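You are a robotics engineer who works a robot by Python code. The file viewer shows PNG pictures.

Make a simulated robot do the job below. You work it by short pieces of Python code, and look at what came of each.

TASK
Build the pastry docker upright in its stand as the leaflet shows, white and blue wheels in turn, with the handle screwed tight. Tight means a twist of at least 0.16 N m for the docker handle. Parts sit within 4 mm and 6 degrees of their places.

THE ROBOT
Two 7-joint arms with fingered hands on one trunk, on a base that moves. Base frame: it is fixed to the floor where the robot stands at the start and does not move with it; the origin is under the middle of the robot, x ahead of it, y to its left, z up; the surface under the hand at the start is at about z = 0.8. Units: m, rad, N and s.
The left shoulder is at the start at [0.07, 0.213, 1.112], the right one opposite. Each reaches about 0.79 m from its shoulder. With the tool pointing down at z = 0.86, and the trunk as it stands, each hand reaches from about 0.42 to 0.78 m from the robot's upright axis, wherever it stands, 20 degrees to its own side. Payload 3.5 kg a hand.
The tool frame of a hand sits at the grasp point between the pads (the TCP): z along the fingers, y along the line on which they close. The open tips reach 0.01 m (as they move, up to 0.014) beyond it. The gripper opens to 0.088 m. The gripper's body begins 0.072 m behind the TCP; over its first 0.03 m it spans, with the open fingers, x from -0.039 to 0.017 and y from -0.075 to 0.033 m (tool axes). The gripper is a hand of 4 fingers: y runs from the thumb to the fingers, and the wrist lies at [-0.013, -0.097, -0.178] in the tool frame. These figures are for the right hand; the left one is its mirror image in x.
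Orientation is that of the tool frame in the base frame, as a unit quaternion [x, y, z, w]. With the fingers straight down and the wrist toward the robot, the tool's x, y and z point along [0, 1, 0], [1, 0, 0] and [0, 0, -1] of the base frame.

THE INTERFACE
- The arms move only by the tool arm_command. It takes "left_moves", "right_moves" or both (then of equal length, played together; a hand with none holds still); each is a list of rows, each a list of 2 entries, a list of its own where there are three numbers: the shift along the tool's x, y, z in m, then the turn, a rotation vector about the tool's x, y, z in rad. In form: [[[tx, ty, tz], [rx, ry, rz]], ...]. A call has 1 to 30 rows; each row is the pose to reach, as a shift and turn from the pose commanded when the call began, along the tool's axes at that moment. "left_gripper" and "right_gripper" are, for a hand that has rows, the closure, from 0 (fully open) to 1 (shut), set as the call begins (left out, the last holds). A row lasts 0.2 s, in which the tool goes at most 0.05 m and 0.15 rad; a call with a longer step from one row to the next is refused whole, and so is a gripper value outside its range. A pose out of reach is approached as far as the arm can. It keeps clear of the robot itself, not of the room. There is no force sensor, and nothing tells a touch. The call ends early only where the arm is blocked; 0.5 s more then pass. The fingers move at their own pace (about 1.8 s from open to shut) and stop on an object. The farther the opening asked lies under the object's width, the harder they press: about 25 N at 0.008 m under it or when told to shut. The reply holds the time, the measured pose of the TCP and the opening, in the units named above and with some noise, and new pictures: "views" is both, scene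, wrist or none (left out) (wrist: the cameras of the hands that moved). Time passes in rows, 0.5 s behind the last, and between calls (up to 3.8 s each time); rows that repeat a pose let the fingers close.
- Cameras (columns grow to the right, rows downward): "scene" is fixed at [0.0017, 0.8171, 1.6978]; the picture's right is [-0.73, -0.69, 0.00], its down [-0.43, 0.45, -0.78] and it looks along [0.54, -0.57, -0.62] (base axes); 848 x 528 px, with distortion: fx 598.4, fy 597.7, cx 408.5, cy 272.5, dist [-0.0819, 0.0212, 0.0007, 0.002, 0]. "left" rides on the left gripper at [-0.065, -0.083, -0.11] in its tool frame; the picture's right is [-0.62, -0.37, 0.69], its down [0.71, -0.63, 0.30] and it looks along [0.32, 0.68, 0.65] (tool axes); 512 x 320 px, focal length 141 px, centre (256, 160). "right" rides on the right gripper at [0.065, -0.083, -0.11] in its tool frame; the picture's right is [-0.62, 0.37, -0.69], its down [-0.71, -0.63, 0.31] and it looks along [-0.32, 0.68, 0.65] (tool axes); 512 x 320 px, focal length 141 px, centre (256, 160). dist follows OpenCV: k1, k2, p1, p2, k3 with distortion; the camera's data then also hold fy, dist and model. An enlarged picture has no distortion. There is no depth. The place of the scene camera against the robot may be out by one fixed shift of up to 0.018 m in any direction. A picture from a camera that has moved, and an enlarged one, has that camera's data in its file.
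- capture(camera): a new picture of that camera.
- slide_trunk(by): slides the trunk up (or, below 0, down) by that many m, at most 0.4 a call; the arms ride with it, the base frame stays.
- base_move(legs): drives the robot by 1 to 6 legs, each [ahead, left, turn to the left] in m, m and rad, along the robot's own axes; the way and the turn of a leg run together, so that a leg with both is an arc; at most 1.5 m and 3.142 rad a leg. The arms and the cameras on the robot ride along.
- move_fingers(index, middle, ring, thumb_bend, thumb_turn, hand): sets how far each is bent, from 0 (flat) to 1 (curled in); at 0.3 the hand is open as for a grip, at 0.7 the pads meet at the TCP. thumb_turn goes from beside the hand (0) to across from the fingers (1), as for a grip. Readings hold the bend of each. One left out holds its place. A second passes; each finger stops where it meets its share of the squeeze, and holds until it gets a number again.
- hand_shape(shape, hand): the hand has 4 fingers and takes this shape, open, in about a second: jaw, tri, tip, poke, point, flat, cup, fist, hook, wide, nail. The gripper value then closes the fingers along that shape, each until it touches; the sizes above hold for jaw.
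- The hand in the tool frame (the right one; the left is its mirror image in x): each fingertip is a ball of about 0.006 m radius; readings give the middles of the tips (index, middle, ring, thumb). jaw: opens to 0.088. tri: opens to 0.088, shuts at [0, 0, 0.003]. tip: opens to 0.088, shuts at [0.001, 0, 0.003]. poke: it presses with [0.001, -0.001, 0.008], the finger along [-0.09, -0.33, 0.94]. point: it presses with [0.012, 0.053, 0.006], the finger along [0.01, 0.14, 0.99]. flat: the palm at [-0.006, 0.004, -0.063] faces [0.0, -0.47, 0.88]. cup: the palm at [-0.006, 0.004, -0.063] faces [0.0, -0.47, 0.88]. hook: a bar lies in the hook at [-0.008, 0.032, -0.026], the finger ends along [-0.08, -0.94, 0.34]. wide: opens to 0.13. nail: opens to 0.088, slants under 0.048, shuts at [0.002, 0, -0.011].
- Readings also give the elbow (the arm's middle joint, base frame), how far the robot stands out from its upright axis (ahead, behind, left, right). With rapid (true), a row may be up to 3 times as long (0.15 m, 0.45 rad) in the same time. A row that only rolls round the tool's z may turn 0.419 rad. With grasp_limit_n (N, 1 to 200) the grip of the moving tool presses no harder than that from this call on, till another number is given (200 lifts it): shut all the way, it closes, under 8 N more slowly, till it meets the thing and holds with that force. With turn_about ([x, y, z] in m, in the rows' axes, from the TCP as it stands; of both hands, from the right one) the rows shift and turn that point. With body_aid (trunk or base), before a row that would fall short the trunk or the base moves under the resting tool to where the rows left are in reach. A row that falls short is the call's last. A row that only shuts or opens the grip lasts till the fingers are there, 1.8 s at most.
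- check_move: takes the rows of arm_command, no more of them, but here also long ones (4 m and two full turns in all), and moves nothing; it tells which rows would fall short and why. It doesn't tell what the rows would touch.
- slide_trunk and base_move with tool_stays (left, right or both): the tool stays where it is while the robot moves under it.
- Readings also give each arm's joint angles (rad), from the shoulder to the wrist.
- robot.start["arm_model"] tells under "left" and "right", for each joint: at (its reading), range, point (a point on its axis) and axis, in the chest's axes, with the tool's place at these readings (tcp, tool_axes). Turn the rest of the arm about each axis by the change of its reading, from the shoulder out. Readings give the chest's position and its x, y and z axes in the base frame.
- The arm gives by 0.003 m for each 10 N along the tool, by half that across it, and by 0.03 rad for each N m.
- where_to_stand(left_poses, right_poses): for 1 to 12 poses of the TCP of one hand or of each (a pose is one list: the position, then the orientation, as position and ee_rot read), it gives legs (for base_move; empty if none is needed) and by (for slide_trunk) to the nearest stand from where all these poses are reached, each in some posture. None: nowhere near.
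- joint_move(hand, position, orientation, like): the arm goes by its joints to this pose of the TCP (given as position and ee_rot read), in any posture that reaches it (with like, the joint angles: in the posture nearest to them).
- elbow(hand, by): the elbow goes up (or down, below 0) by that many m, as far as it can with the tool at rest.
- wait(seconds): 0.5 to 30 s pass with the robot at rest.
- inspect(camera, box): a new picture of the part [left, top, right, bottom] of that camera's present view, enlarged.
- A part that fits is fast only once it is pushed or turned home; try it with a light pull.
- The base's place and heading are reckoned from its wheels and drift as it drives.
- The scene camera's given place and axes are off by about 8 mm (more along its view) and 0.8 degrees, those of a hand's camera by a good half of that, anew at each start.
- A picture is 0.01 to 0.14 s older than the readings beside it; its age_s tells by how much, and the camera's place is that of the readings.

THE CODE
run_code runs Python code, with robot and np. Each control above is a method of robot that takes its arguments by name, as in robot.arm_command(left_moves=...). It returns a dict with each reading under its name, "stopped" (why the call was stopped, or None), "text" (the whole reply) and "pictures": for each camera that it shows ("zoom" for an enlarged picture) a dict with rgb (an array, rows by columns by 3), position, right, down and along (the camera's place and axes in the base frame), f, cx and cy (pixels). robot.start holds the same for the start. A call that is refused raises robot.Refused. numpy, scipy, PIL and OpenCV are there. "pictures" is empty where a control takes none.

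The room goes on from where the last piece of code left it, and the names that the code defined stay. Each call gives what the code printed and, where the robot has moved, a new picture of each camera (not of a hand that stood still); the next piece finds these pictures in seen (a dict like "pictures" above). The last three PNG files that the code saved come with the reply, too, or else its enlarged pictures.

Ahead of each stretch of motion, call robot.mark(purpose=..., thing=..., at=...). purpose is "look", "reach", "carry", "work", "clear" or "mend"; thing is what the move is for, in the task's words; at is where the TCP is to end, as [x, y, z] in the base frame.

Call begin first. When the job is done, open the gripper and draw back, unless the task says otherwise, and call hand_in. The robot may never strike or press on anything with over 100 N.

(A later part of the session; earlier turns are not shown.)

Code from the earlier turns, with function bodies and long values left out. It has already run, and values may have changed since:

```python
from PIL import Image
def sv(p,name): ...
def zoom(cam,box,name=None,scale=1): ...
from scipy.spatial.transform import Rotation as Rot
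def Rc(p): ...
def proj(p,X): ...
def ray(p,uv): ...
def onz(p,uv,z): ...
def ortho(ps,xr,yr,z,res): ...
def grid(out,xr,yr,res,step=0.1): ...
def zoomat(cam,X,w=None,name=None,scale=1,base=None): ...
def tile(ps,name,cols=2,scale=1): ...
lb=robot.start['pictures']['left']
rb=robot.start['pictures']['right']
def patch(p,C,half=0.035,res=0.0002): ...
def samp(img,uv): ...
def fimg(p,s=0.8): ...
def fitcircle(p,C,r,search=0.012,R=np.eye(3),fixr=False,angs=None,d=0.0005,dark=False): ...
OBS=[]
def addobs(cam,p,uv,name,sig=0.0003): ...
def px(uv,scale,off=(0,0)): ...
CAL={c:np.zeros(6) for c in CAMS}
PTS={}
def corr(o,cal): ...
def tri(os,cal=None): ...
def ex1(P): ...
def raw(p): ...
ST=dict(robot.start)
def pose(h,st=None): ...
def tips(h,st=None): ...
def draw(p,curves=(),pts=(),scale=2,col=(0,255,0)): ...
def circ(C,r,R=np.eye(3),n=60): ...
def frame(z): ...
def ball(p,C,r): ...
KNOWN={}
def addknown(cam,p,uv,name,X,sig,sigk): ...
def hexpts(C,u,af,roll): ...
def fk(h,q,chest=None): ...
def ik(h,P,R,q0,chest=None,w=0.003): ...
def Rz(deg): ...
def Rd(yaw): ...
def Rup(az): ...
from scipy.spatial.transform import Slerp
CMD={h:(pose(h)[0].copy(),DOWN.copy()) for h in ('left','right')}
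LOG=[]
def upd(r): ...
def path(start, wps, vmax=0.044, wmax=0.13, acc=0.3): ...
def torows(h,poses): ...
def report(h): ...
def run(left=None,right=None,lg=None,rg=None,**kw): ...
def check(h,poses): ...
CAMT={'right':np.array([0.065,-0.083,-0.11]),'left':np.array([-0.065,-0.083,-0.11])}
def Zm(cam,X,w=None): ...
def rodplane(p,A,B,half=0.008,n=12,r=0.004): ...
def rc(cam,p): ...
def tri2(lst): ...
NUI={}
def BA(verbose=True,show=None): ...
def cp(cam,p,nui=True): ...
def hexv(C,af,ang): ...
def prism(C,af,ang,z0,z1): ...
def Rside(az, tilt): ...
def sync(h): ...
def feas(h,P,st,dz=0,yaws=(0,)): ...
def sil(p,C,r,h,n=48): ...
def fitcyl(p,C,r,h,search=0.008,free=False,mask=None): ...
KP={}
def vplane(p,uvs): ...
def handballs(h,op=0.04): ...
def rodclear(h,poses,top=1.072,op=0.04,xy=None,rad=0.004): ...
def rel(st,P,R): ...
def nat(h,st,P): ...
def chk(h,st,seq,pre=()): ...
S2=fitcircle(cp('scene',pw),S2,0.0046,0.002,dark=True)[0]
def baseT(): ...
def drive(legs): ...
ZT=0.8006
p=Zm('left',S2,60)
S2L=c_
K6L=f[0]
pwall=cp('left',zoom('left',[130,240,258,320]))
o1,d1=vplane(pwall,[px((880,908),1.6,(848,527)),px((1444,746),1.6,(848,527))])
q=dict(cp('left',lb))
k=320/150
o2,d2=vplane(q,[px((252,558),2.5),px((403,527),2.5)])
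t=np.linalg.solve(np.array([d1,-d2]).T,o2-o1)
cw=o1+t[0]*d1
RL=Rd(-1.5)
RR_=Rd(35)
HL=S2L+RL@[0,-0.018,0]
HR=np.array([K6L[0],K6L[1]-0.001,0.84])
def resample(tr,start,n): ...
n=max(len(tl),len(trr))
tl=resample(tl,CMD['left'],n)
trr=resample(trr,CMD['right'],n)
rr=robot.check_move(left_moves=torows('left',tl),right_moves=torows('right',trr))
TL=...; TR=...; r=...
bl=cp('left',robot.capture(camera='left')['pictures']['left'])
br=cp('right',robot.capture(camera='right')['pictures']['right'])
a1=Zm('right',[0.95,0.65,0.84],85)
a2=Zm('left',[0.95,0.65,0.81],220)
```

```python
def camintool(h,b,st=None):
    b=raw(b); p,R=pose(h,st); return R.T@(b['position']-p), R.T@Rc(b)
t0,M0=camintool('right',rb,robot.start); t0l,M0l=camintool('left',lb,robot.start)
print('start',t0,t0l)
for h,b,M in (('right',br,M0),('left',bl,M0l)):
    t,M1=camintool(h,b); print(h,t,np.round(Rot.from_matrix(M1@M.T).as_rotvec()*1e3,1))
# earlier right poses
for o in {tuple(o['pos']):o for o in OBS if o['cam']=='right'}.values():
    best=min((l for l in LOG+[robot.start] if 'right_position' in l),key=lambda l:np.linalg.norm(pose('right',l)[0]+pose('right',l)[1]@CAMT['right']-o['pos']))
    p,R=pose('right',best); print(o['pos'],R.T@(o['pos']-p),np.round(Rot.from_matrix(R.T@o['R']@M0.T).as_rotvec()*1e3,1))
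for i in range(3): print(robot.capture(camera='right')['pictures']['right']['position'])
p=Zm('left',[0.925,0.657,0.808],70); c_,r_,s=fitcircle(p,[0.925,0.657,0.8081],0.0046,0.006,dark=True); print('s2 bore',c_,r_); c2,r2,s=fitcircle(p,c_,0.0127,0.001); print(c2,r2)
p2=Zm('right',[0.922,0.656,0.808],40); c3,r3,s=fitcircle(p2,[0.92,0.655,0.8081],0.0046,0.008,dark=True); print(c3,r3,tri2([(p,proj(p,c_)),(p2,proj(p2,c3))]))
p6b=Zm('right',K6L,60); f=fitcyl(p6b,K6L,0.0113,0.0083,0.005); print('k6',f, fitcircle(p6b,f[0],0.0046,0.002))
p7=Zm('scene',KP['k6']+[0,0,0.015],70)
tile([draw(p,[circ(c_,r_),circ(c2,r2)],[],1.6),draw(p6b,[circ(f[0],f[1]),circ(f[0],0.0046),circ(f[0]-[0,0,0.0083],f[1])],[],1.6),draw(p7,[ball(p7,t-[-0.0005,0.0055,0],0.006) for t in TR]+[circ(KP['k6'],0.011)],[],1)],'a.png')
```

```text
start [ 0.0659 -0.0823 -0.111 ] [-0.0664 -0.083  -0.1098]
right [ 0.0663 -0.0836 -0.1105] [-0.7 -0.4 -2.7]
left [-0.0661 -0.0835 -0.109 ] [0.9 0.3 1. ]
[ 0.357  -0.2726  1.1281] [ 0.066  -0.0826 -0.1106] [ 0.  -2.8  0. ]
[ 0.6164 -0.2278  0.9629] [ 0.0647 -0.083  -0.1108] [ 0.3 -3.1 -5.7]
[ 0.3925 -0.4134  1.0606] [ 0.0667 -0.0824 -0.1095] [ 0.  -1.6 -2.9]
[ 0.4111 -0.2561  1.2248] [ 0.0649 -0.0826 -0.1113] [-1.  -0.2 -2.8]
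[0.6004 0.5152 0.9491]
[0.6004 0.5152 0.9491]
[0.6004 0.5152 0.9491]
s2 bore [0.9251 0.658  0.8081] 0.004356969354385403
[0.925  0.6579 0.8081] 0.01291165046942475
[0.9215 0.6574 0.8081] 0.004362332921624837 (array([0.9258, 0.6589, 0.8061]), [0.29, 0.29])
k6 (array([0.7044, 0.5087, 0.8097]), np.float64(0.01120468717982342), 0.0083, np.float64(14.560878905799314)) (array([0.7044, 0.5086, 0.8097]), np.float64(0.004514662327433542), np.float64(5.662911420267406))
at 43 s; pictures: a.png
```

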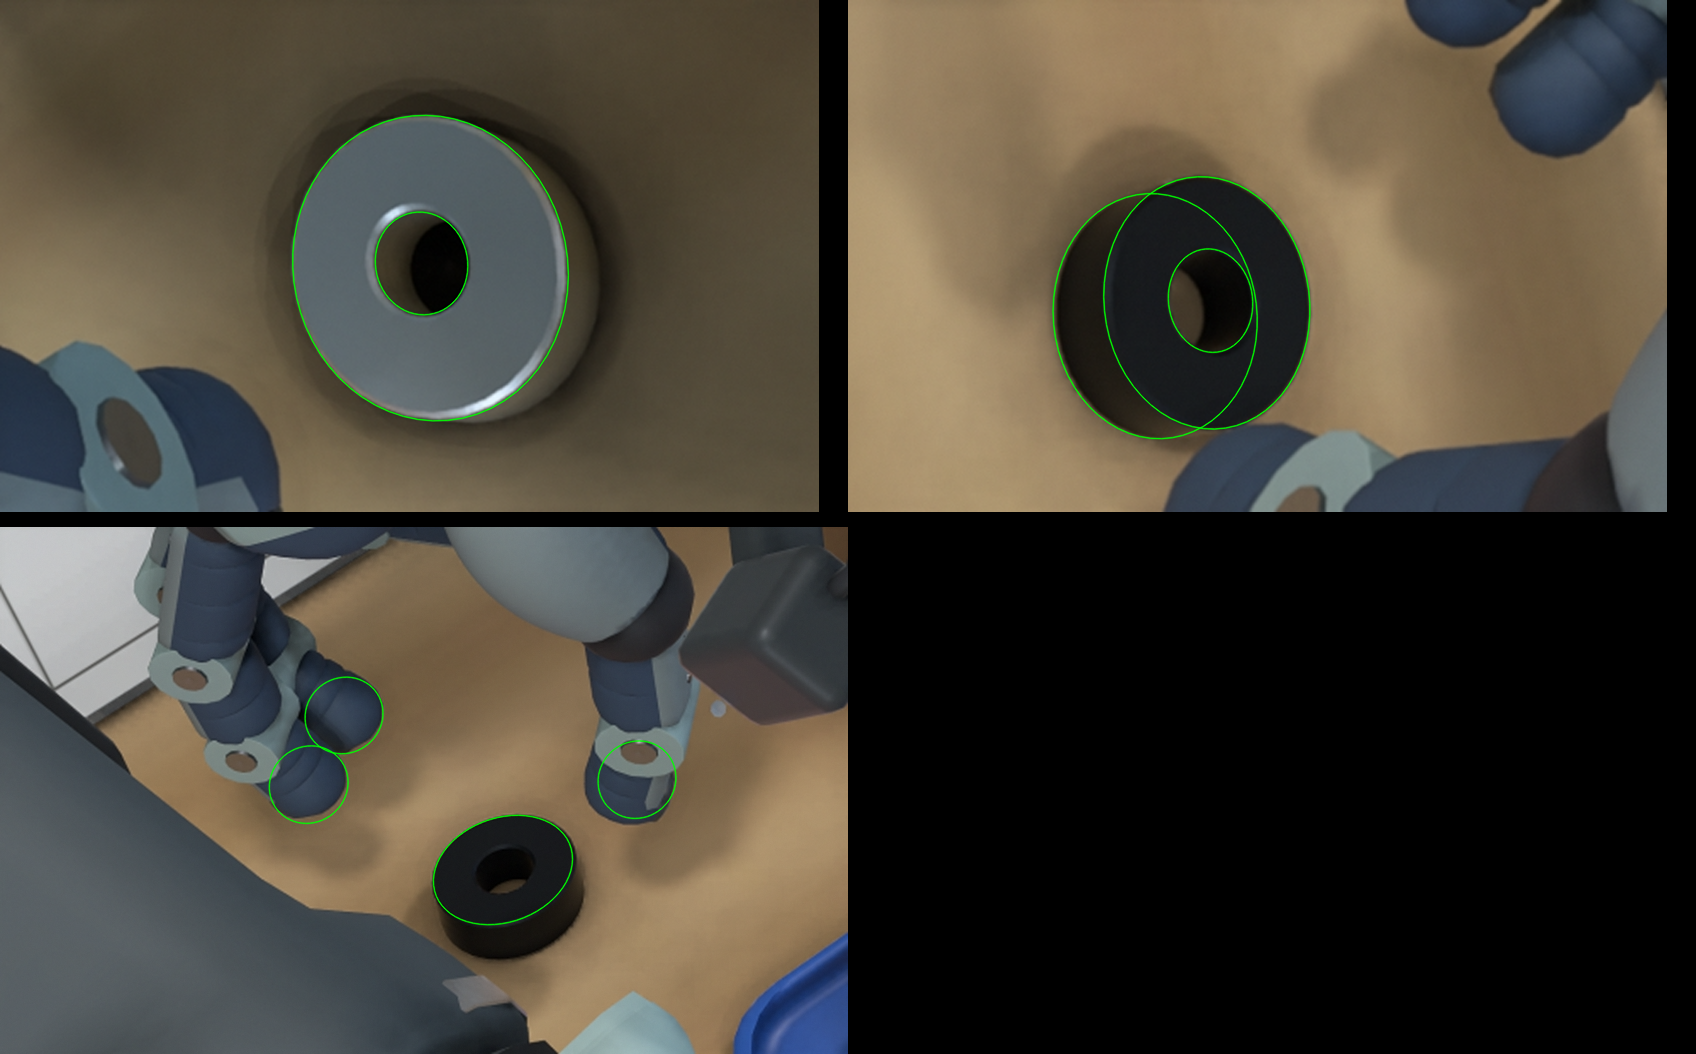

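```python
# nominal camera-in-tool frames (fixed), then everything hand-relative is repeatable
MN={'right':M0@Rot.from_rotvec(M0.T@np.array([-0.0002,-0.0015,-0.0025])).as_matrix(),'left':M0l}
TN={'right':np.array([0.0657,-0.0828,-0.1106]),'left':np.array([-0.0662,-0.0832,-0.1094])}
OBS0=[dict(o) for o in OBS]; CAL0={k:v.copy() for k,v in CAL.items()}
def stfor(h,pos):
    return min((l for l in [robot.start]+LOG if h+'_position' in l),key=lambda l:np.linalg.norm(pose(h,l)[0]+pose(h,l)[1]@TN[h]-pos))
for o in OBS:
    h=o['cam']
    if h!='scene':
        st=robot.start if tuple(o['pos']) in (tuple(rb['position']),tuple(lb['position'])) else stfor(h,o['pos'])
        p,R=pose(h,st); o['pos']=np.round(p+R@TN[h],6); o['R']=R@MN[h]
NUI.clear(); NOI=(0.0004,0.0012)
BA(True,['w1','w3','h0','s1','rb','Rf0','Rg0','Rh0'])
for n in KNOWN: print(n,np.round((PTS[n]-KNOWN[n][0])*1e3,1))
```

```text
scene [-2.4 -2.4 -5.7] [ 0.03 -0.24  0.35] sd [1.9 2.  2.6] [0.09 0.08 0.08]
left [-1.9  0.4  5.2] [-0.49  0.42 -0.31] sd [0.7 0.7 0.8] [0.14 0.13 0.1 ]
right [ 3.6 -3.4 -3.7] [-0.11 -0.3   0.33] sd [0.5 0.4 0.6] [0.08 0.11 0.1 ]
w1 [ 0.4706 -0.184   0.81  ] sd [0.5 0.5 0.5] res [0.1 0.1 0.1 0.1]
w3 [ 0.6828 -0.1087  0.8102] sd [0.6 0.5 0.6] res [0.1 0.1 0.1 0.2 0.2]
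s1 [0.482  0.1498 0.8082] sd [0.8 0.7 0.8] res [0. 0.]
h0 [ 0.4994 -0.3078  0.8479] sd [0.5 0.5 0.6] res [0.1 0.2 0.1]
rb [ 0.6852 -0.1936  0.8013] sd [0.6 0.5 0.7] res [0.1 0.1 0.  0. ]
Rf0 [ 0.4885 -0.3337  1.0149] sd [0.6 0.5 0.6] res [0.1 0.1]
Rg0 [ 0.7108 -0.2974  0.8487] sd [0.4 0.4 0.5] res [0.1 0.1 0.1]
Rh0 [ 0.5072 -0.332   1.1102] sd [0.5 0.4 0.5] res [0.1 0.1]
pose left [0.4676 0.0456 1.2309] world mm [-0.  -0.1 -0. ] mrad [-0.3  0.3  0.1]
pose right [ 0.3565 -0.2728  1.1277] world mm [-0.   0.4  0.2] mrad [ 2.  -0.3 -0.8]
pose right [ 0.6167 -0.2268  0.9627] world mm [-0.3 -0.2 -0.3] mrad [-0.6  0.6  0.2]
pose right [ 0.3921 -0.4144  1.0596] world mm [ 0.2 -0.1 -0.1] mrad [-1.2 -0.3  0.5]
pose right [ 0.4111 -0.2552  1.2241] world mm [ 0.1 -0.1  0.2] mrad [-0.  -0.8  0. ]
cost 20.095901441897457
Rf0 [ 0.1  0.2 -0. ]
Rf1 [-0.2 -0.3 -0. ]
Rf2 [0.3 0.3 0.1]
Rf3 [-0.7 -0.  -0.2]
Lf0 [-0.2 -0.2 -0.2]
Lf1 [-0.  -0.1  0. ]
Lf2 [ 0.4 -0.1  0.4]
Lf3 [-0.9  0.1 -0.4]
Rg0 [ 0.2 -0.   0.2]
Rg1 [ 0.1  0.  -0. ]
Rh0 [ 0.1 -0.2  0.2]
Rh1 [-0.2  0.  -0.2]
at 43 s; pictures: none, as the robot has not moved
```

```python
XF=[np.eye(3),np.zeros(3)]   # world (start) frame -> frame of the readings
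def w2r(X): return np.asarray(X,float)@XF[0].T+XF[1]
def cp(cam,p,st=None):
    q=dict(p)
    if cam=='scene':
        p=raw(p); q=dict(p); R=Rc(p); q['pos0']=np.array(p['position'],float); q['R0']=R
        q['position']=w2r(q['pos0']+R@CAL[cam][:3]); R2=XF[0]@R@Rot.from_rotvec(CAL[cam][3:]).as_matrix()
    else:
        if 'fixed' not in q:
            P,R=pose(cam,st); q['pos0']=P+R@TN[cam]; q['R0']=R@MN[cam]; q['fixed']=True; q['tcp']=(P,R)
        q['position']=q['pos0']+q['R0']@CAL[cam][:3]; R2=q['R0']@Rot.from_rotvec(CAL[cam][3:]).as_matrix()
    q['right'],q['down'],q['along']=R2.T; return q
BASE={'scene':robot.start['pictures']['scene'],'left':lb,'right':rb}
def Zm(cam,X,w=None):
    b=cp(cam,BASE[cam]); return cp(cam,zoomat(cam,X,w,None,1,b))
SOCK=np.mean([PTS['h%d'%i] for i in range(6)],0)
p=Zm('left',[0.925,0.657,0.808],70); c_,r_,s=fitcircle(p,[0.925,0.657,0.8081],0.0046,0.004,dark=True); c2,r2,s=fitcircle(p,c_,0.0127,0.001); print('s2',c_,r_,c2,r2)
p2=Zm('right',[0.922,0.656,0.808],40); c3,r3,s=fitcircle(p2,[0.922,0.656,0.8081],0.0046,0.008,dark=True); print(c3,r3,tri2([(p,proj(p,c_)),(p2,proj(p2,c3))]))
p6b=Zm('right',K6L,60); f=fitcyl(p6b,[0.705,0.508,0.8094],0.0113,0.0083,0.005); print('k6',f)
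S2N=c2; K6N=f[0]
TL=tips('left'); TR=tips('right'); a1=Zm('left',TL[[0,1,3]].mean(0),130); a2=Zm('right',TR[[0,1,3]].mean(0),100); a3=Zm('right',TL[[0,1,3]].mean(0),50)
tile([draw(a1,[ball(a1,t,0.006) for t in TL],[],1.6),draw(a2,[ball(a2,t,0.006) for t in TR],[],1.6),draw(a3,[ball(a3,t,0.006) for t in TL],[],1.6)],'a.png')
```

```text
s2 [0.9259 0.6578 0.8081] 0.0044095364296820524 [0.9258 0.6577 0.8081] 0.013007568020444922
[0.9236 0.6573 0.8081] 0.004330567486026542 (array([0.9264, 0.6583, 0.8069]), [0.15, 0.15])
k6 (array([0.7064, 0.5081, 0.8094]), np.float64(0.011305404552578951), 0.0083, np.float64(14.224671646683701))
at 43 s; pictures: a.png
```

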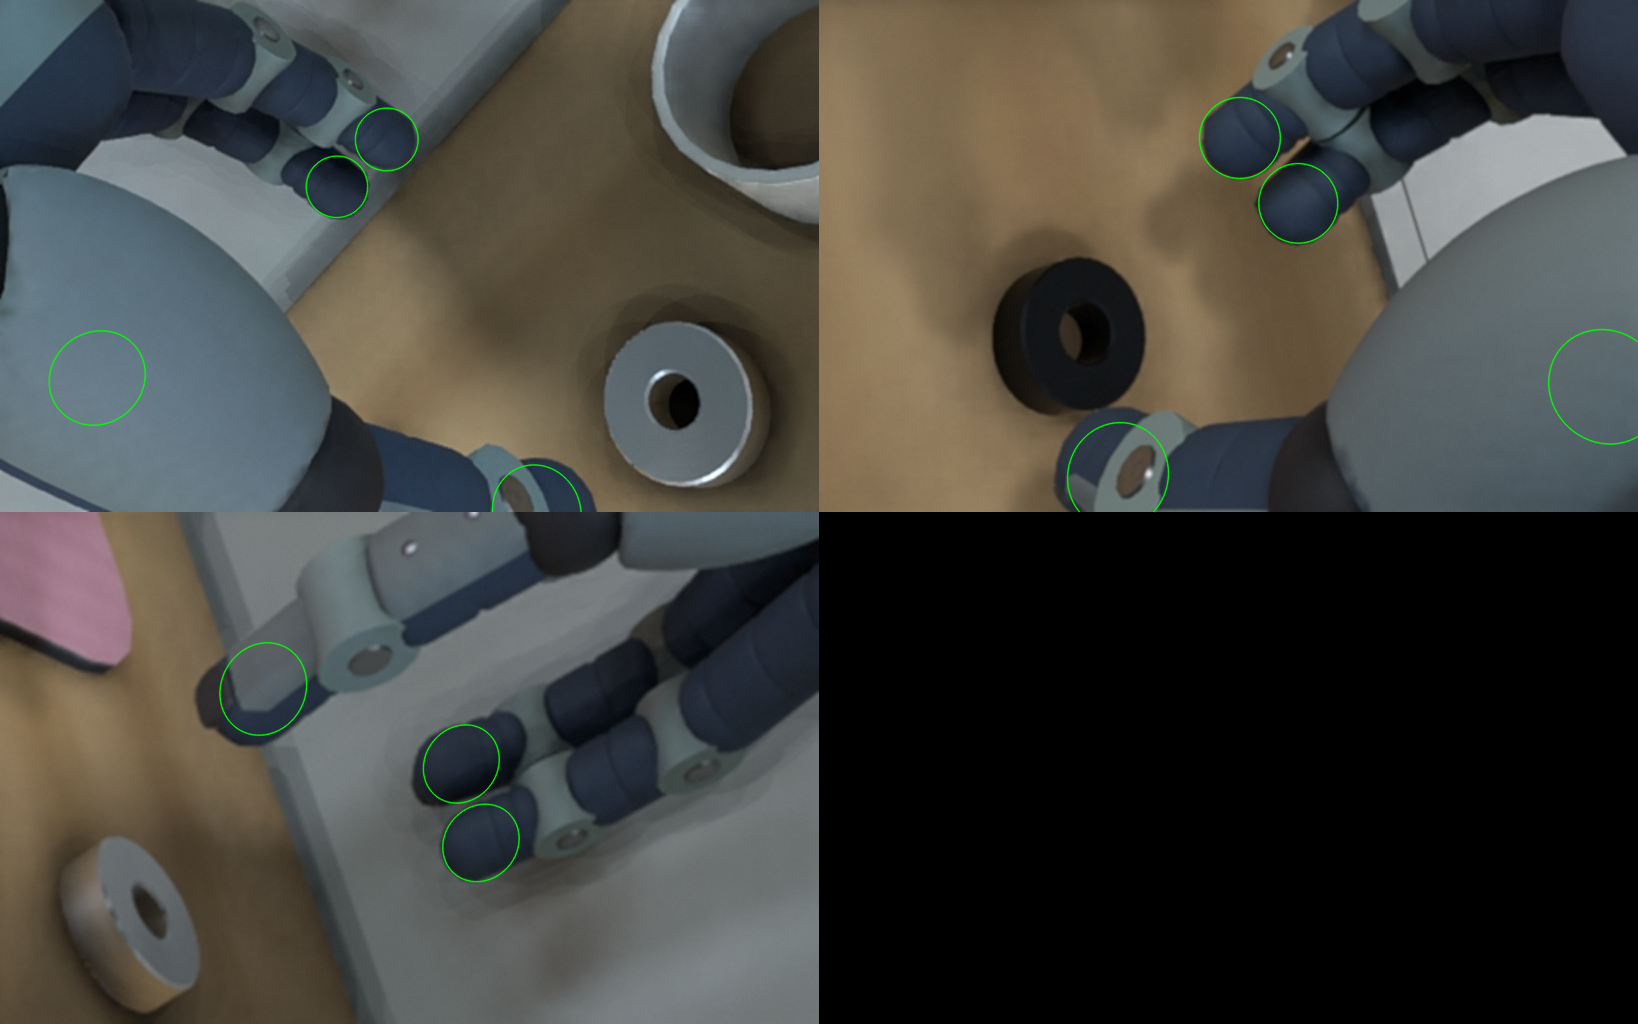

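```python
for h in CMD: sync(h)
ZG=ZT+0.0100
GL=np.array([S2N[0],S2N[1],ZG]); GR=np.array([K6N[0],K6N[1],ZG])
tl=path(CMD['left'],[dict(p=GL+[0,0,0.018],v=0.02,r=0.008),dict(p=GL,v=0.007)])
trr=path(CMD['right'],[dict(p=GR+[0,0,0.018],v=0.01,r=0.004),dict(p=GR,v=0.007)])
n=max(len(tl),len(trr)); tl=resample(tl,CMD['left'],n); trr=resample(trr,CMD['right'],n)
robot.mark(purpose='reach',thing='far steel washer and far black spacer',at=GL.tolist())
r=run(left=tl,right=trr,lg=0.56)
TL=tips('left'); TR=tips('right')
a1=Zm('left',TL[[0,1,3]].mean(0),85); a2=Zm('right',TR[[0,1,3]].mean(0),85); a3=Zm('right',TL[[0,1,3]].mean(0),40); a4=Zm('scene',KP['k6'],60)
tile([draw(a1,[circ(S2N,0.013)]+[ball(a1,t,0.006) for t in TL],[],1.6),draw(a2,[circ(K6N,0.011)]+[ball(a2,t,0.006) for t in TR],[],1.6),draw(a3,[],[],1.6),a4],'a.png')
```

```text
left t 44.1 pos [0.9253 0.6571 0.8097] err mm [-0.5 -0.6 -0.9] rot mrad [-2.8  0.   0.7] w 0.0393 chest z 1.1125
  q [1.93, 0.206, 0.307, 1.251, 0.22, -0.03, -0.312] tips [[-0.0073, 0.0259, 0.0035], [0.0074, 0.0255, 0.0032], [0.0214, -0.0059, -0.0473], [-0.0002, -0.0265, 0.0016]]
right t 44.1 pos [0.7074 0.5082 0.8119] err mm [1.  0.1 1.3] rot mrad [-1.8 -3.5 -4.9] w 0.0367 chest z 1.1125
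  q [2.138, -0.194, 0.641, 1.916, 0.319, 0.391, -0.215] tips [[0.0073, 0.0251, 0.0037], [-0.0067, 0.0246, 0.0035], [-0.0209, -0.0058, -0.0473], [-0.0008, -0.0264, 0.0031]]
at 44 s; pictures: scene, right, left, a.png
```

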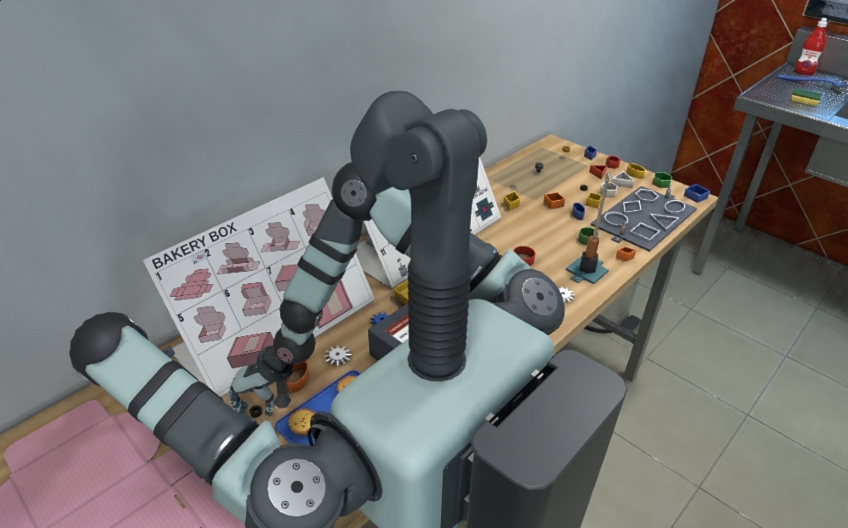

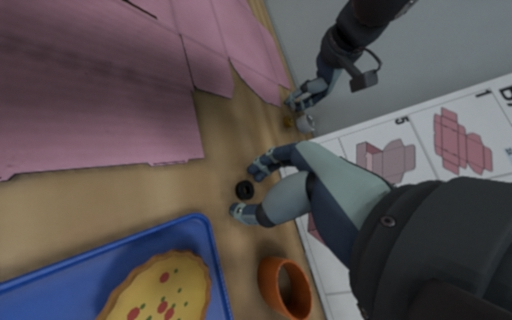

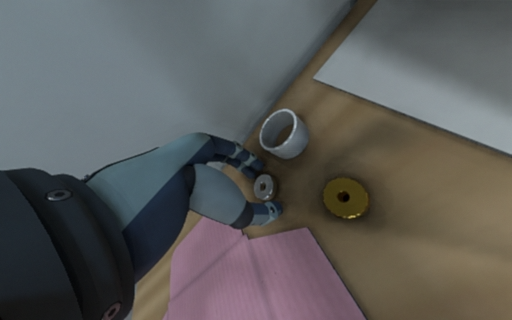

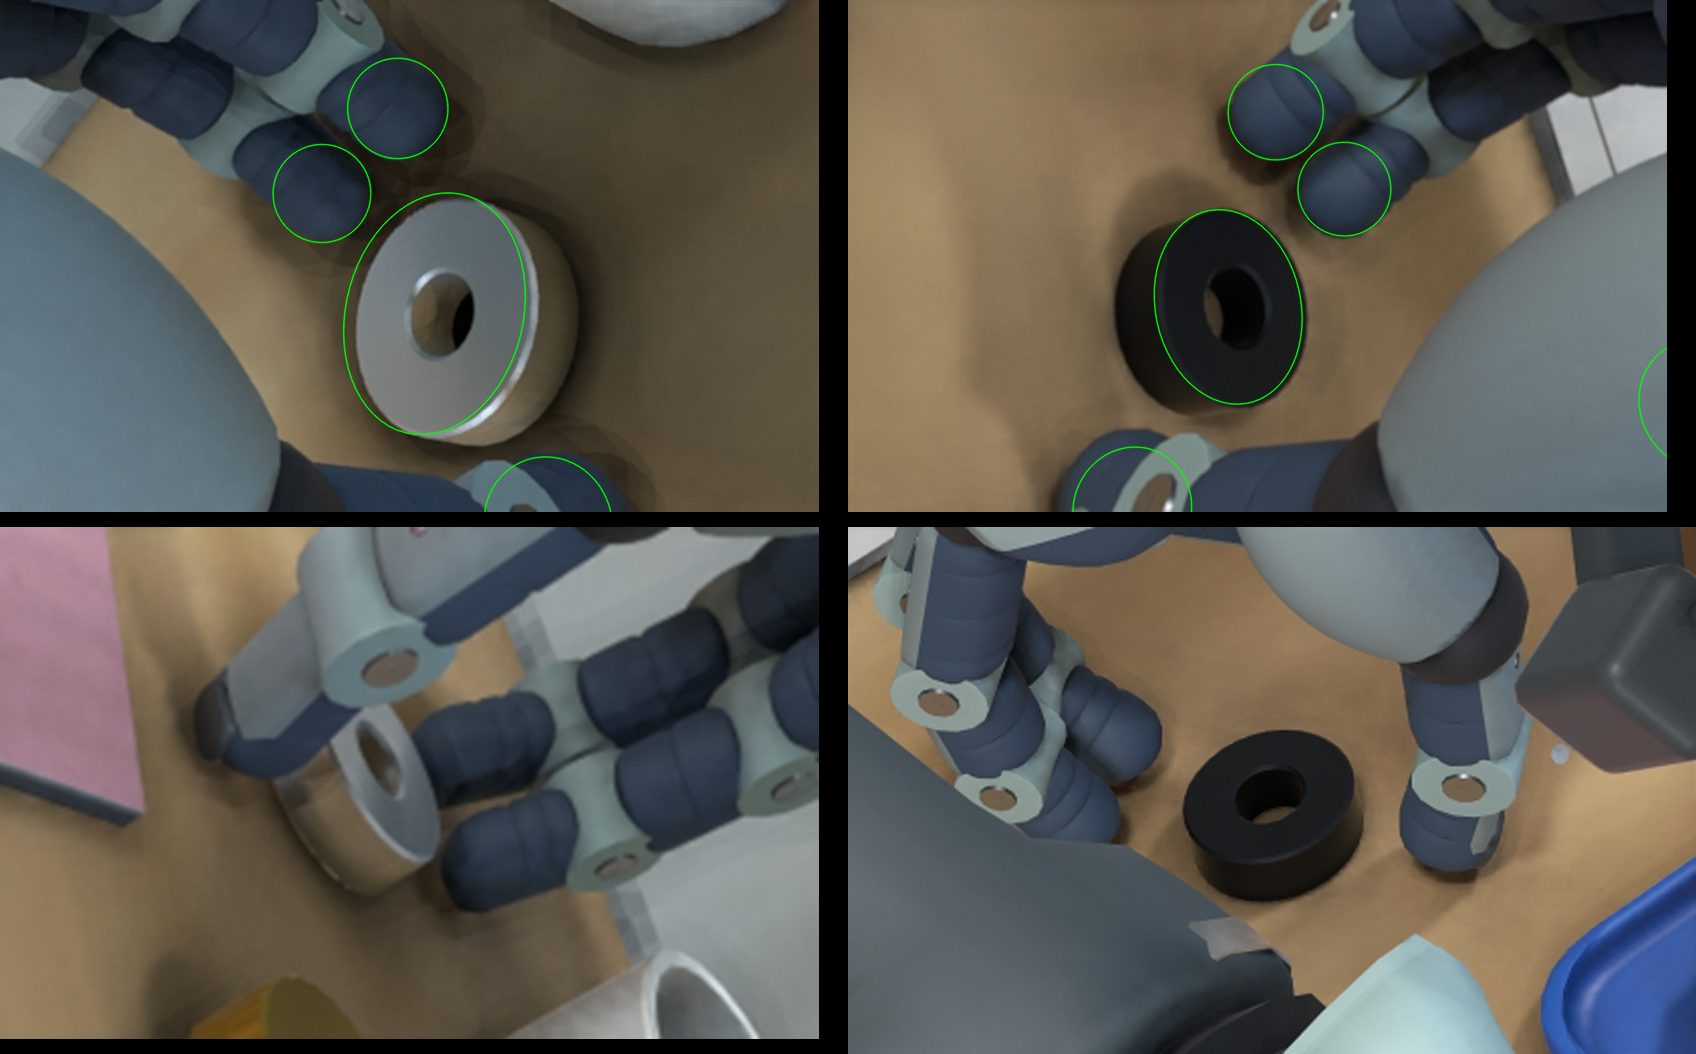

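```python
cl=CMD['left']; cr=CMD['right']
r=run(left=[cl]*5,right=[cr]*5,lg=1.0,rg=1.0,grasp_limit_n=8)
def look_tips(h,w=75,extra=()):
    T=tips(h); a=Zm(h,pose(h)[0]+pose(h)[1]@[0,-0.002,0.003],w); return a,draw(a,[ball(a,t,0.006) for t in T[[0,1,3]]]+list(extra),[],1.6)
a1,i1=look_tips('left'); a2,i2=look_tips('right'); a3=Zm('right',tips('left')[[0,1,3]].mean(0),40); a4=Zm('scene',KP['k6'],60)
tile([i1,i2,draw(a3,[],[],1.6),a4],'a.png')
```

```text
left t 46.3 pos [0.9256 0.6568 0.8095] err mm [-0.2 -0.9 -1.1] rot mrad [ 1.4 -1.4 -2.1] w 0.0166 chest z 1.1125
  q [1.927, 0.204, 0.307, 1.248, 0.22, -0.031, -0.312] tips [[-0.0078, 0.0095, 0.0025], [0.0074, 0.0138, 0.0038], [0.0214, -0.0057, -0.0527], [0.0004, -0.017, 0.0026]]
right t 46.3 pos [0.7058 0.5077 0.8114] err mm [-0.6 -0.4  0.8] rot mrad [-1.8 -3.5 -4.9] w 0.0136 chest z 1.1125
  q [2.138, -0.192, 0.639, 1.92, 0.319, 0.393, -0.216] tips [[0.0069, 0.0129, 0.0028], [-0.007, 0.013, 0.0037], [-0.0207, -0.006, -0.0532], [0.0012, -0.0168, 0.0035]]
at 46 s; pictures: scene, right, left, a.png
```

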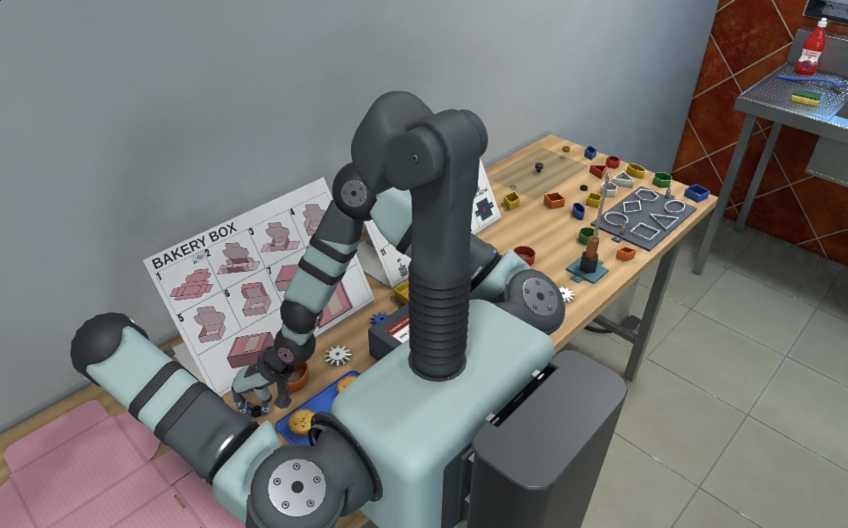

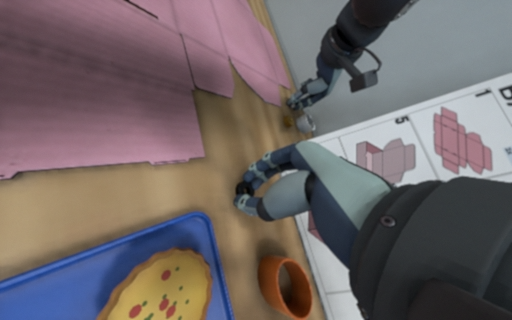

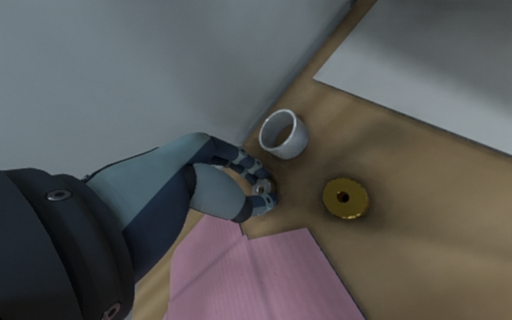

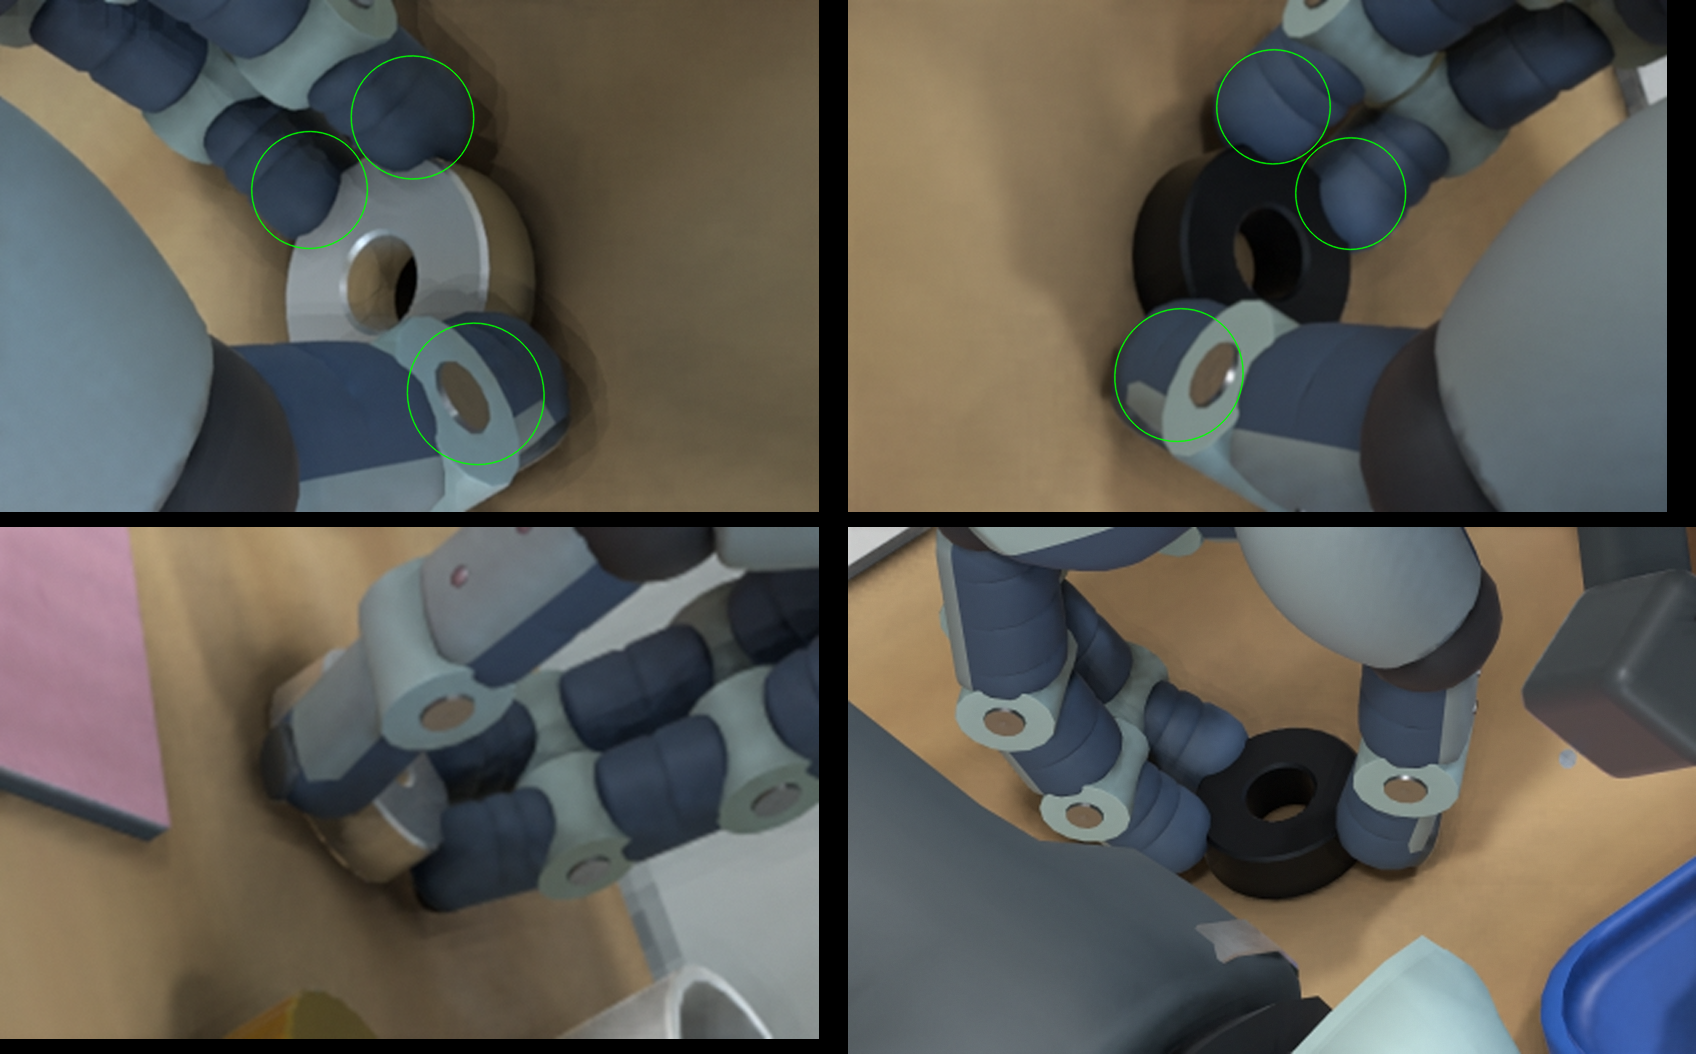

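```python
b0,Q0=baseT()
def A(x,y,z): return b0+Q0@np.array([x,y,z])
topR=[(A(0.428,-0.187,1.05),Rd(4)),(A(0.428,-0.187,1.0),Rd(4))]
cl=CMD['left']; cr=CMD['right']
tl=path(cl,[dict(p=cl[0]+[0,0,0.035],v=0.009,r=0.015),dict(p=[0.82,0.655,1.0],R=Rd(-5),r=0.08),dict(p=A(0.52,0.06,1.07),R=Rd(-20))])
for wait in ((0.5,-0.40,1.06),(0.55,-0.38,1.06),(0.52,-0.34,1.06)):
    trr=path(cr,[dict(p=cr[0]+[0,0,0.035],v=0.009,r=0.015),dict(p=[0.71,0.42,0.94],R=Rd(28),r=0.08),dict(p=A(*wait),R=Rd(-12))])
    print(wait,len(trr),robot.check_move(right_moves=torows('right',trr+topR))['text'].split('\n')[0])
print(len(tl),robot.check_move(left_moves=torows('left',tl+[(A(0.428,-0.187,1.05),Rd(-48)),(A(0.428,-0.187,1.0),Rd(-48))]))['text'].split('\n')[0])
```

```text
(0.5, -0.4, 1.06) 18 every row is in reach
(0.55, -0.38, 1.06) 18 every row is in reach
(0.52, -0.34, 1.06) 17 every row is in reach
14 left hand would fall short: row 15, 16 (row 15: the arm would meet the other arm; short by 0.163 m and 0.297 rad; the last pose is in reach with the trunk moved by -0.2 m; with body_aid the robot looks for a place from which the rows are in reach)
at 46 s; pictures: scene
```

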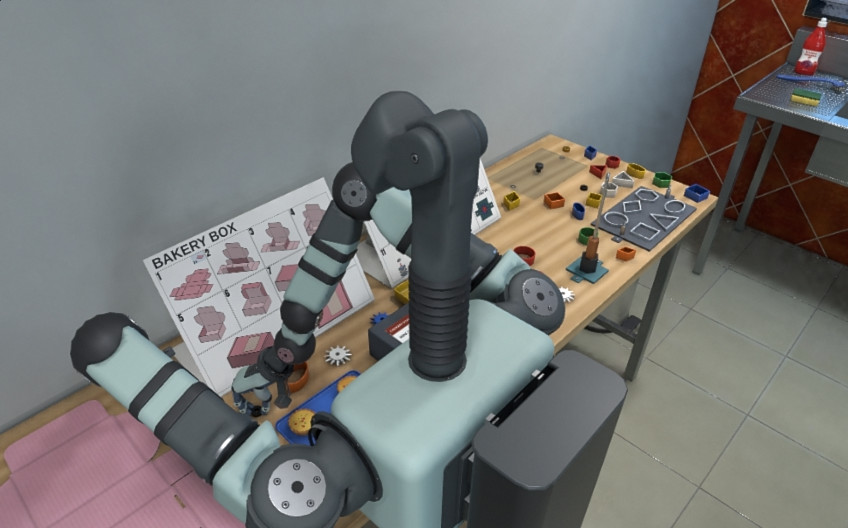

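```python
trr=path(cr,[dict(p=cr[0]+[0,0,0.035],v=0.009,r=0.015),dict(p=[0.71,0.42,0.94],R=Rd(28),r=0.08),dict(p=A(0.5,-0.40,1.06),R=Rd(-12))])
n=max(len(tl),len(trr)); tl=resample(tl,cl,n)
rr=robot.check_move(left_moves=torows('left',tl+[(A(0.428,-0.187,1.05),Rd(-48))]),right_moves=torows('right',trr+[trr[-1]])); print(rr['text'])
def inhand(h,r,th,z0,w=70,search=0.006,bore=True):
    # the held ring in the tool frame; z0: tool z of its top face
    P,R=pose(h); a=Zm(h,P+R@[0,-0.002,z0],w)
    Rf=R@np.diag([1,-1,-1.])
    c,rb_,s=fitcircle(a,P+R@[0,-0.002,z0],0.0046,search,R=Rf,dark=False)
    return a,R.T@(c-P),rb_,s
if 'short' not in rr['text']:
    robot.mark(purpose='carry',thing='steel washer and black spacer',at=[0.4778,-0.3075,1.09])
    r=run(left=tl,right=trr)
    a1,i1=look_tips('left'); a2,i2=look_tips('right')
    tile([i1,i2],'a.png')
```

```text
every row is in reach
left fingertips at the last pose, as now bent (base frame): [[0.691, 0.247, 1.046], [0.704, 0.253, 1.046], [0.701, 0.278, 1.102], [0.678, 0.272, 1.047]]
right fingertips at the last pose, as now bent (base frame): [[0.775, 0.051, 1.058], [0.772, 0.037, 1.057], [0.751, 0.027, 1.113], [0.746, 0.051, 1.058]]
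left t 51.1 pos [0.7812 0.5053 1.0691] err mm [ 0.  -1.5 -0.9] rot mrad [ 0.5  2.8 -0.8] w 0.0161 chest z 1.1105
  q [2.747, 0.148, 0.564, 1.834, 0.363, -0.332, -0.215] tips [[-0.0082, 0.0099, 0.0037], [0.0073, 0.0141, 0.0032], [0.021, -0.0031, -0.0552], [-0.0014, -0.0185, 0.0019]]
right t 51.1 pos [0.7611 0.047  1.0594] err mm [ 0.4  0.2 -0.6] rot mrad [1.6 1.3 1.2] w 0.0142 chest z 1.1105
  q [2.967, 0.803, 0.201, 1.822, 0.817, -0.229, -0.63] tips [[0.0076, 0.0117, 0.0021], [-0.007, 0.013, 0.0037], [-0.0211, -0.0037, -0.0543], [0.0003, -0.0145, 0.0026]]
at 51 s; pictures: scene, right, left, a.png
```

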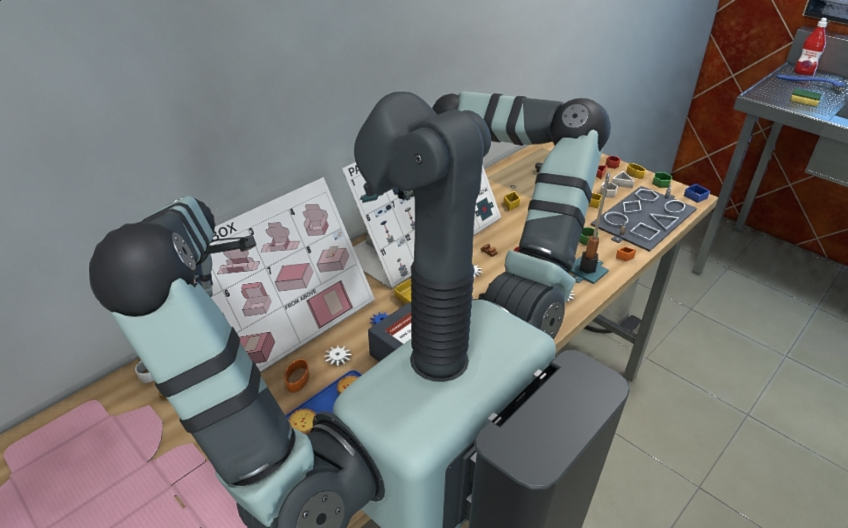

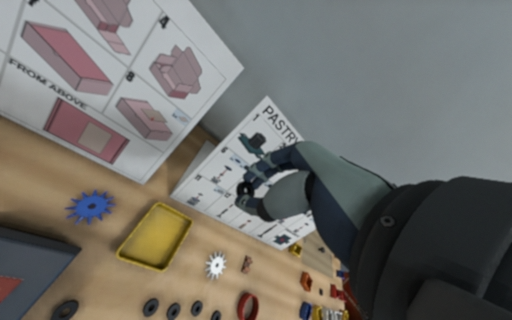

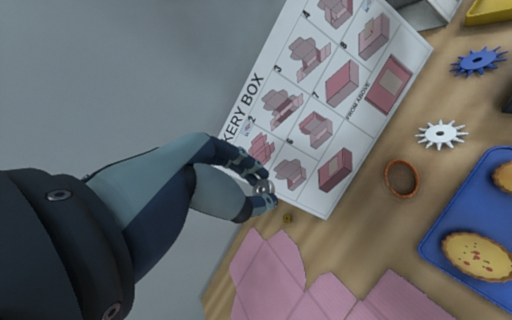

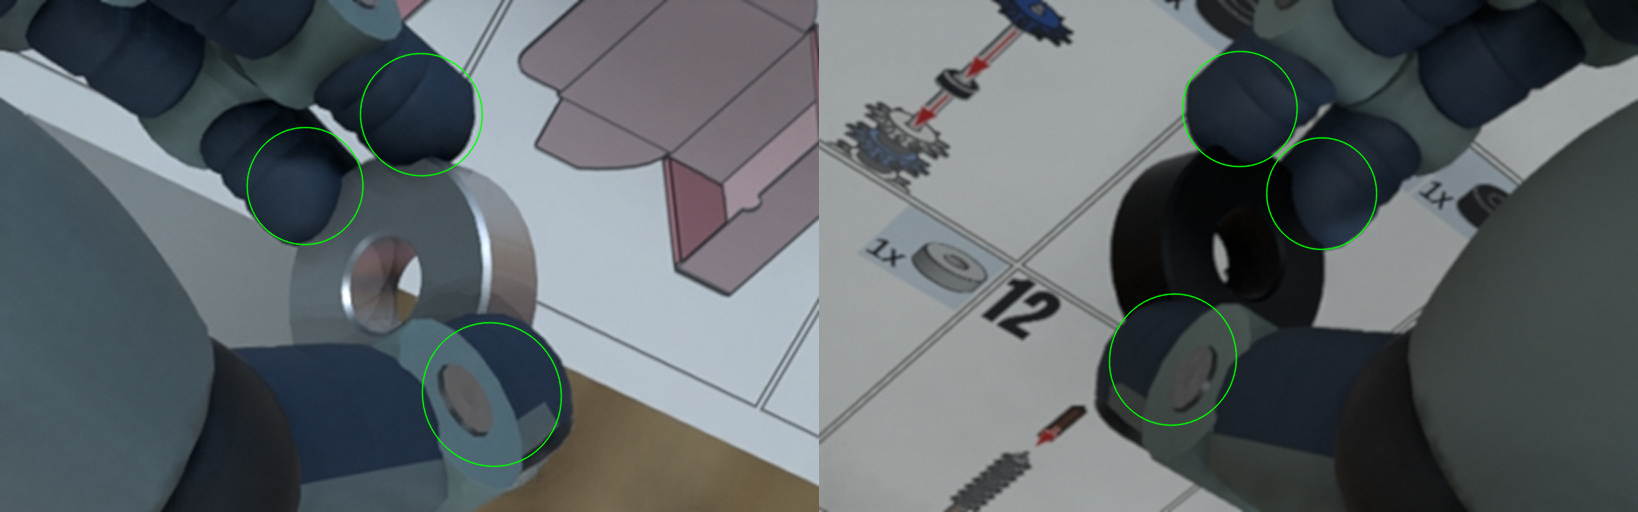

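```python
r=robot.slide_trunk(by=0.05); upd(r)
for h in CMD: sync(h); report(h)
assert pose('right')[0][2]>1.10
r=drive([[-0.211,-0.567,0.0]])
```

```text
left t 52.3 pos [0.7827 0.5049 1.1201] err mm [0. 0. 0.] rot mrad [ 2.1  3.9 -0.8] w 0.0161 chest z 1.1611
  q [2.742, 0.15, 0.567, 1.834, 0.368, -0.328, -0.218] tips [[-0.0082, 0.0099, 0.0037], [0.0073, 0.0141, 0.0032], [0.021, -0.0031, -0.0552], [-0.0014, -0.0185, 0.0019]]
right t 52.3 pos [0.762  0.0477 1.1077] err mm [0. 0. 0.] rot mrad [3.1 2.5 1.2] w 0.0141 chest z 1.1611
  q [2.965, 0.806, 0.201, 1.822, 0.817, -0.227, -0.632] tips [[0.0076, 0.0117, 0.0021], [-0.007, 0.013, 0.0037], [-0.0211, -0.0037, -0.0543], [0.0002, -0.0166, 0.0029]]
None [0.0509, -0.1302, -0.015] [0.57, 0.265, 0.302, 0.499]
left t 56.4 pos [ 0.5691 -0.0747  1.1202] err mm [0. 0. 0.] rot mrad [3.3 2.3 4.9] w 0.016 chest z 1.1623
  q [2.744, 0.15, 0.569, 1.834, 0.368, -0.33, -0.218] tips [[-0.0072, 0.01, 0.0036], [0.0073, 0.0141, 0.0032], [0.021, -0.0031, -0.0552], [-0.0001, -0.0176, 0.002]]
right t 56.4 pos [ 0.5446 -0.5326  1.1071] err mm [0. 0. 0.] rot mrad [1.9 4.1 8.1] w 0.0141 chest z 1.1623
  q [2.967, 0.806, 0.201, 1.822, 0.817, -0.229, -0.634] tips [[0.0076, 0.0117, 0.0021], [-0.007, 0.013, 0.0037], [-0.0211, -0.0037, -0.0543], [0.0002, -0.0166, 0.0029]]
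at 56 s; pictures: scene, right, left
```

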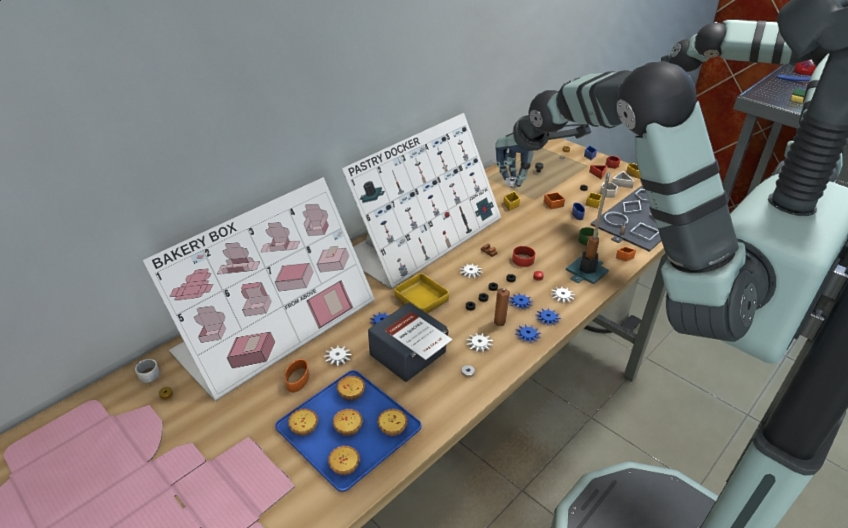

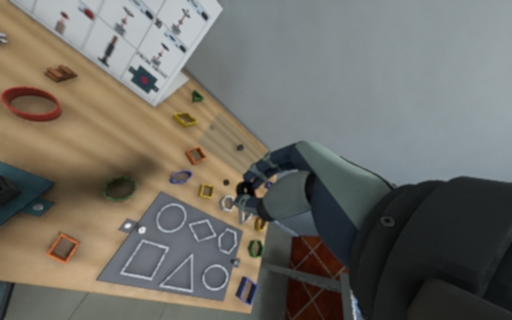

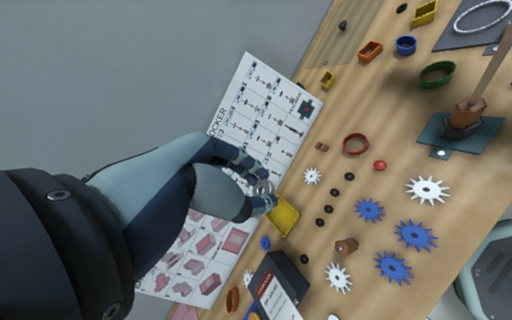

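```python
for h in CMD: CMD[h]=(CMD[h][0],Rz(np.degrees(0.0063))@CMD[h][1])
print(ST['chest axes'])
Wd=[];Rd_=[]
for k in ('w1','w2','w3','b1','b2','b3'):
    p=Zm('left',PTS[k],70); c_,r_,s=fitcircle(p,PTS[k],0.0046,0.012,dark=True); print(k,np.round((c_-PTS[k])*1e3,1),round(r_*2e3,1),round(s,1)); Wd.append(PTS[k]); Rd_.append(c_)
def planar(W,Rr):
    W=np.array(W); Rr=np.array(Rr); a=W-W.mean(0); b=Rr-Rr.mean(0)
    th=np.arctan2((a[:,0]*b[:,1]-a[:,1]*b[:,0]).sum(),(a[:,:2]*b[:,:2]).sum()); Q=Rz(np.degrees(th)); t=Rr.mean(0)-Q@W.mean(0); t[2]=0
    print('theta mrad',th*1e3,'t',t,'res',np.round((W@Q.T+t-Rr)[:,:2]*1e3,1).tolist()); return Q,t
XF[:]=planar(Wd,Rd_)
p=Zm('right',w2r(KP['k7']),50); f=fitcyl(p,w2r(KP['k7']),0.0113,0.0083,0.008); print('k7',np.round((f[0]-w2r(KP['k7']))*1e3,1))
pt=Zm('scene',w2r([SOCK[0],SOCK[1],1.066]),40)
TL=tips('left'); ps=Zm('scene',TL[[0,1,3]].mean(0),50); pl=Zm('left',w2r(SOCK),100)
tile([draw(pt,[],[w2r([SOCK[0],SOCK[1],1.071])],1),draw(ps,[ball(ps,t,0.006) for t in TL],[],1),draw(pl,[[w2r(x) for x in hexv(SOCK,0.0378,-1.8)],[w2r(SOCK),w2r(SOCK+[0,0,0.22])]],[],1.6),draw(p,[circ(w2r(KP['k7']),0.011)],[],1.6)],'a.png')
```

```text
[[0.9999, -0.0102, -0.0025], [0.0102, 0.9999, 0.0019], [0.0025, -0.0019, 1.0]]
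w1 [-0.5  0.1  0. ] 9.4 19.7
w2 [-1.  -0.1  0. ] 9.2 19.2
w3 [-0.5  0.3  0. ] 9.2 17.9
b1 [-0.5  0.1  0. ] 9.7 11.5
b2 [-0.7  0.1  0. ] 9.6 12.1
b3 [-0.8 -0.2  0. ] 9.5 13.3
theta mrad 1.8474722078230097 t [-0.0008 -0.0009  0.    ] res [[0.1, -0.1], [0.1, 0.1], [-0.1, 0.0], [-0.1, -0.1], [0.1, -0.1], [0.0, 0.1]]
k7 [-3.   2.3  0. ]
at 56 s; pictures: a.png
```

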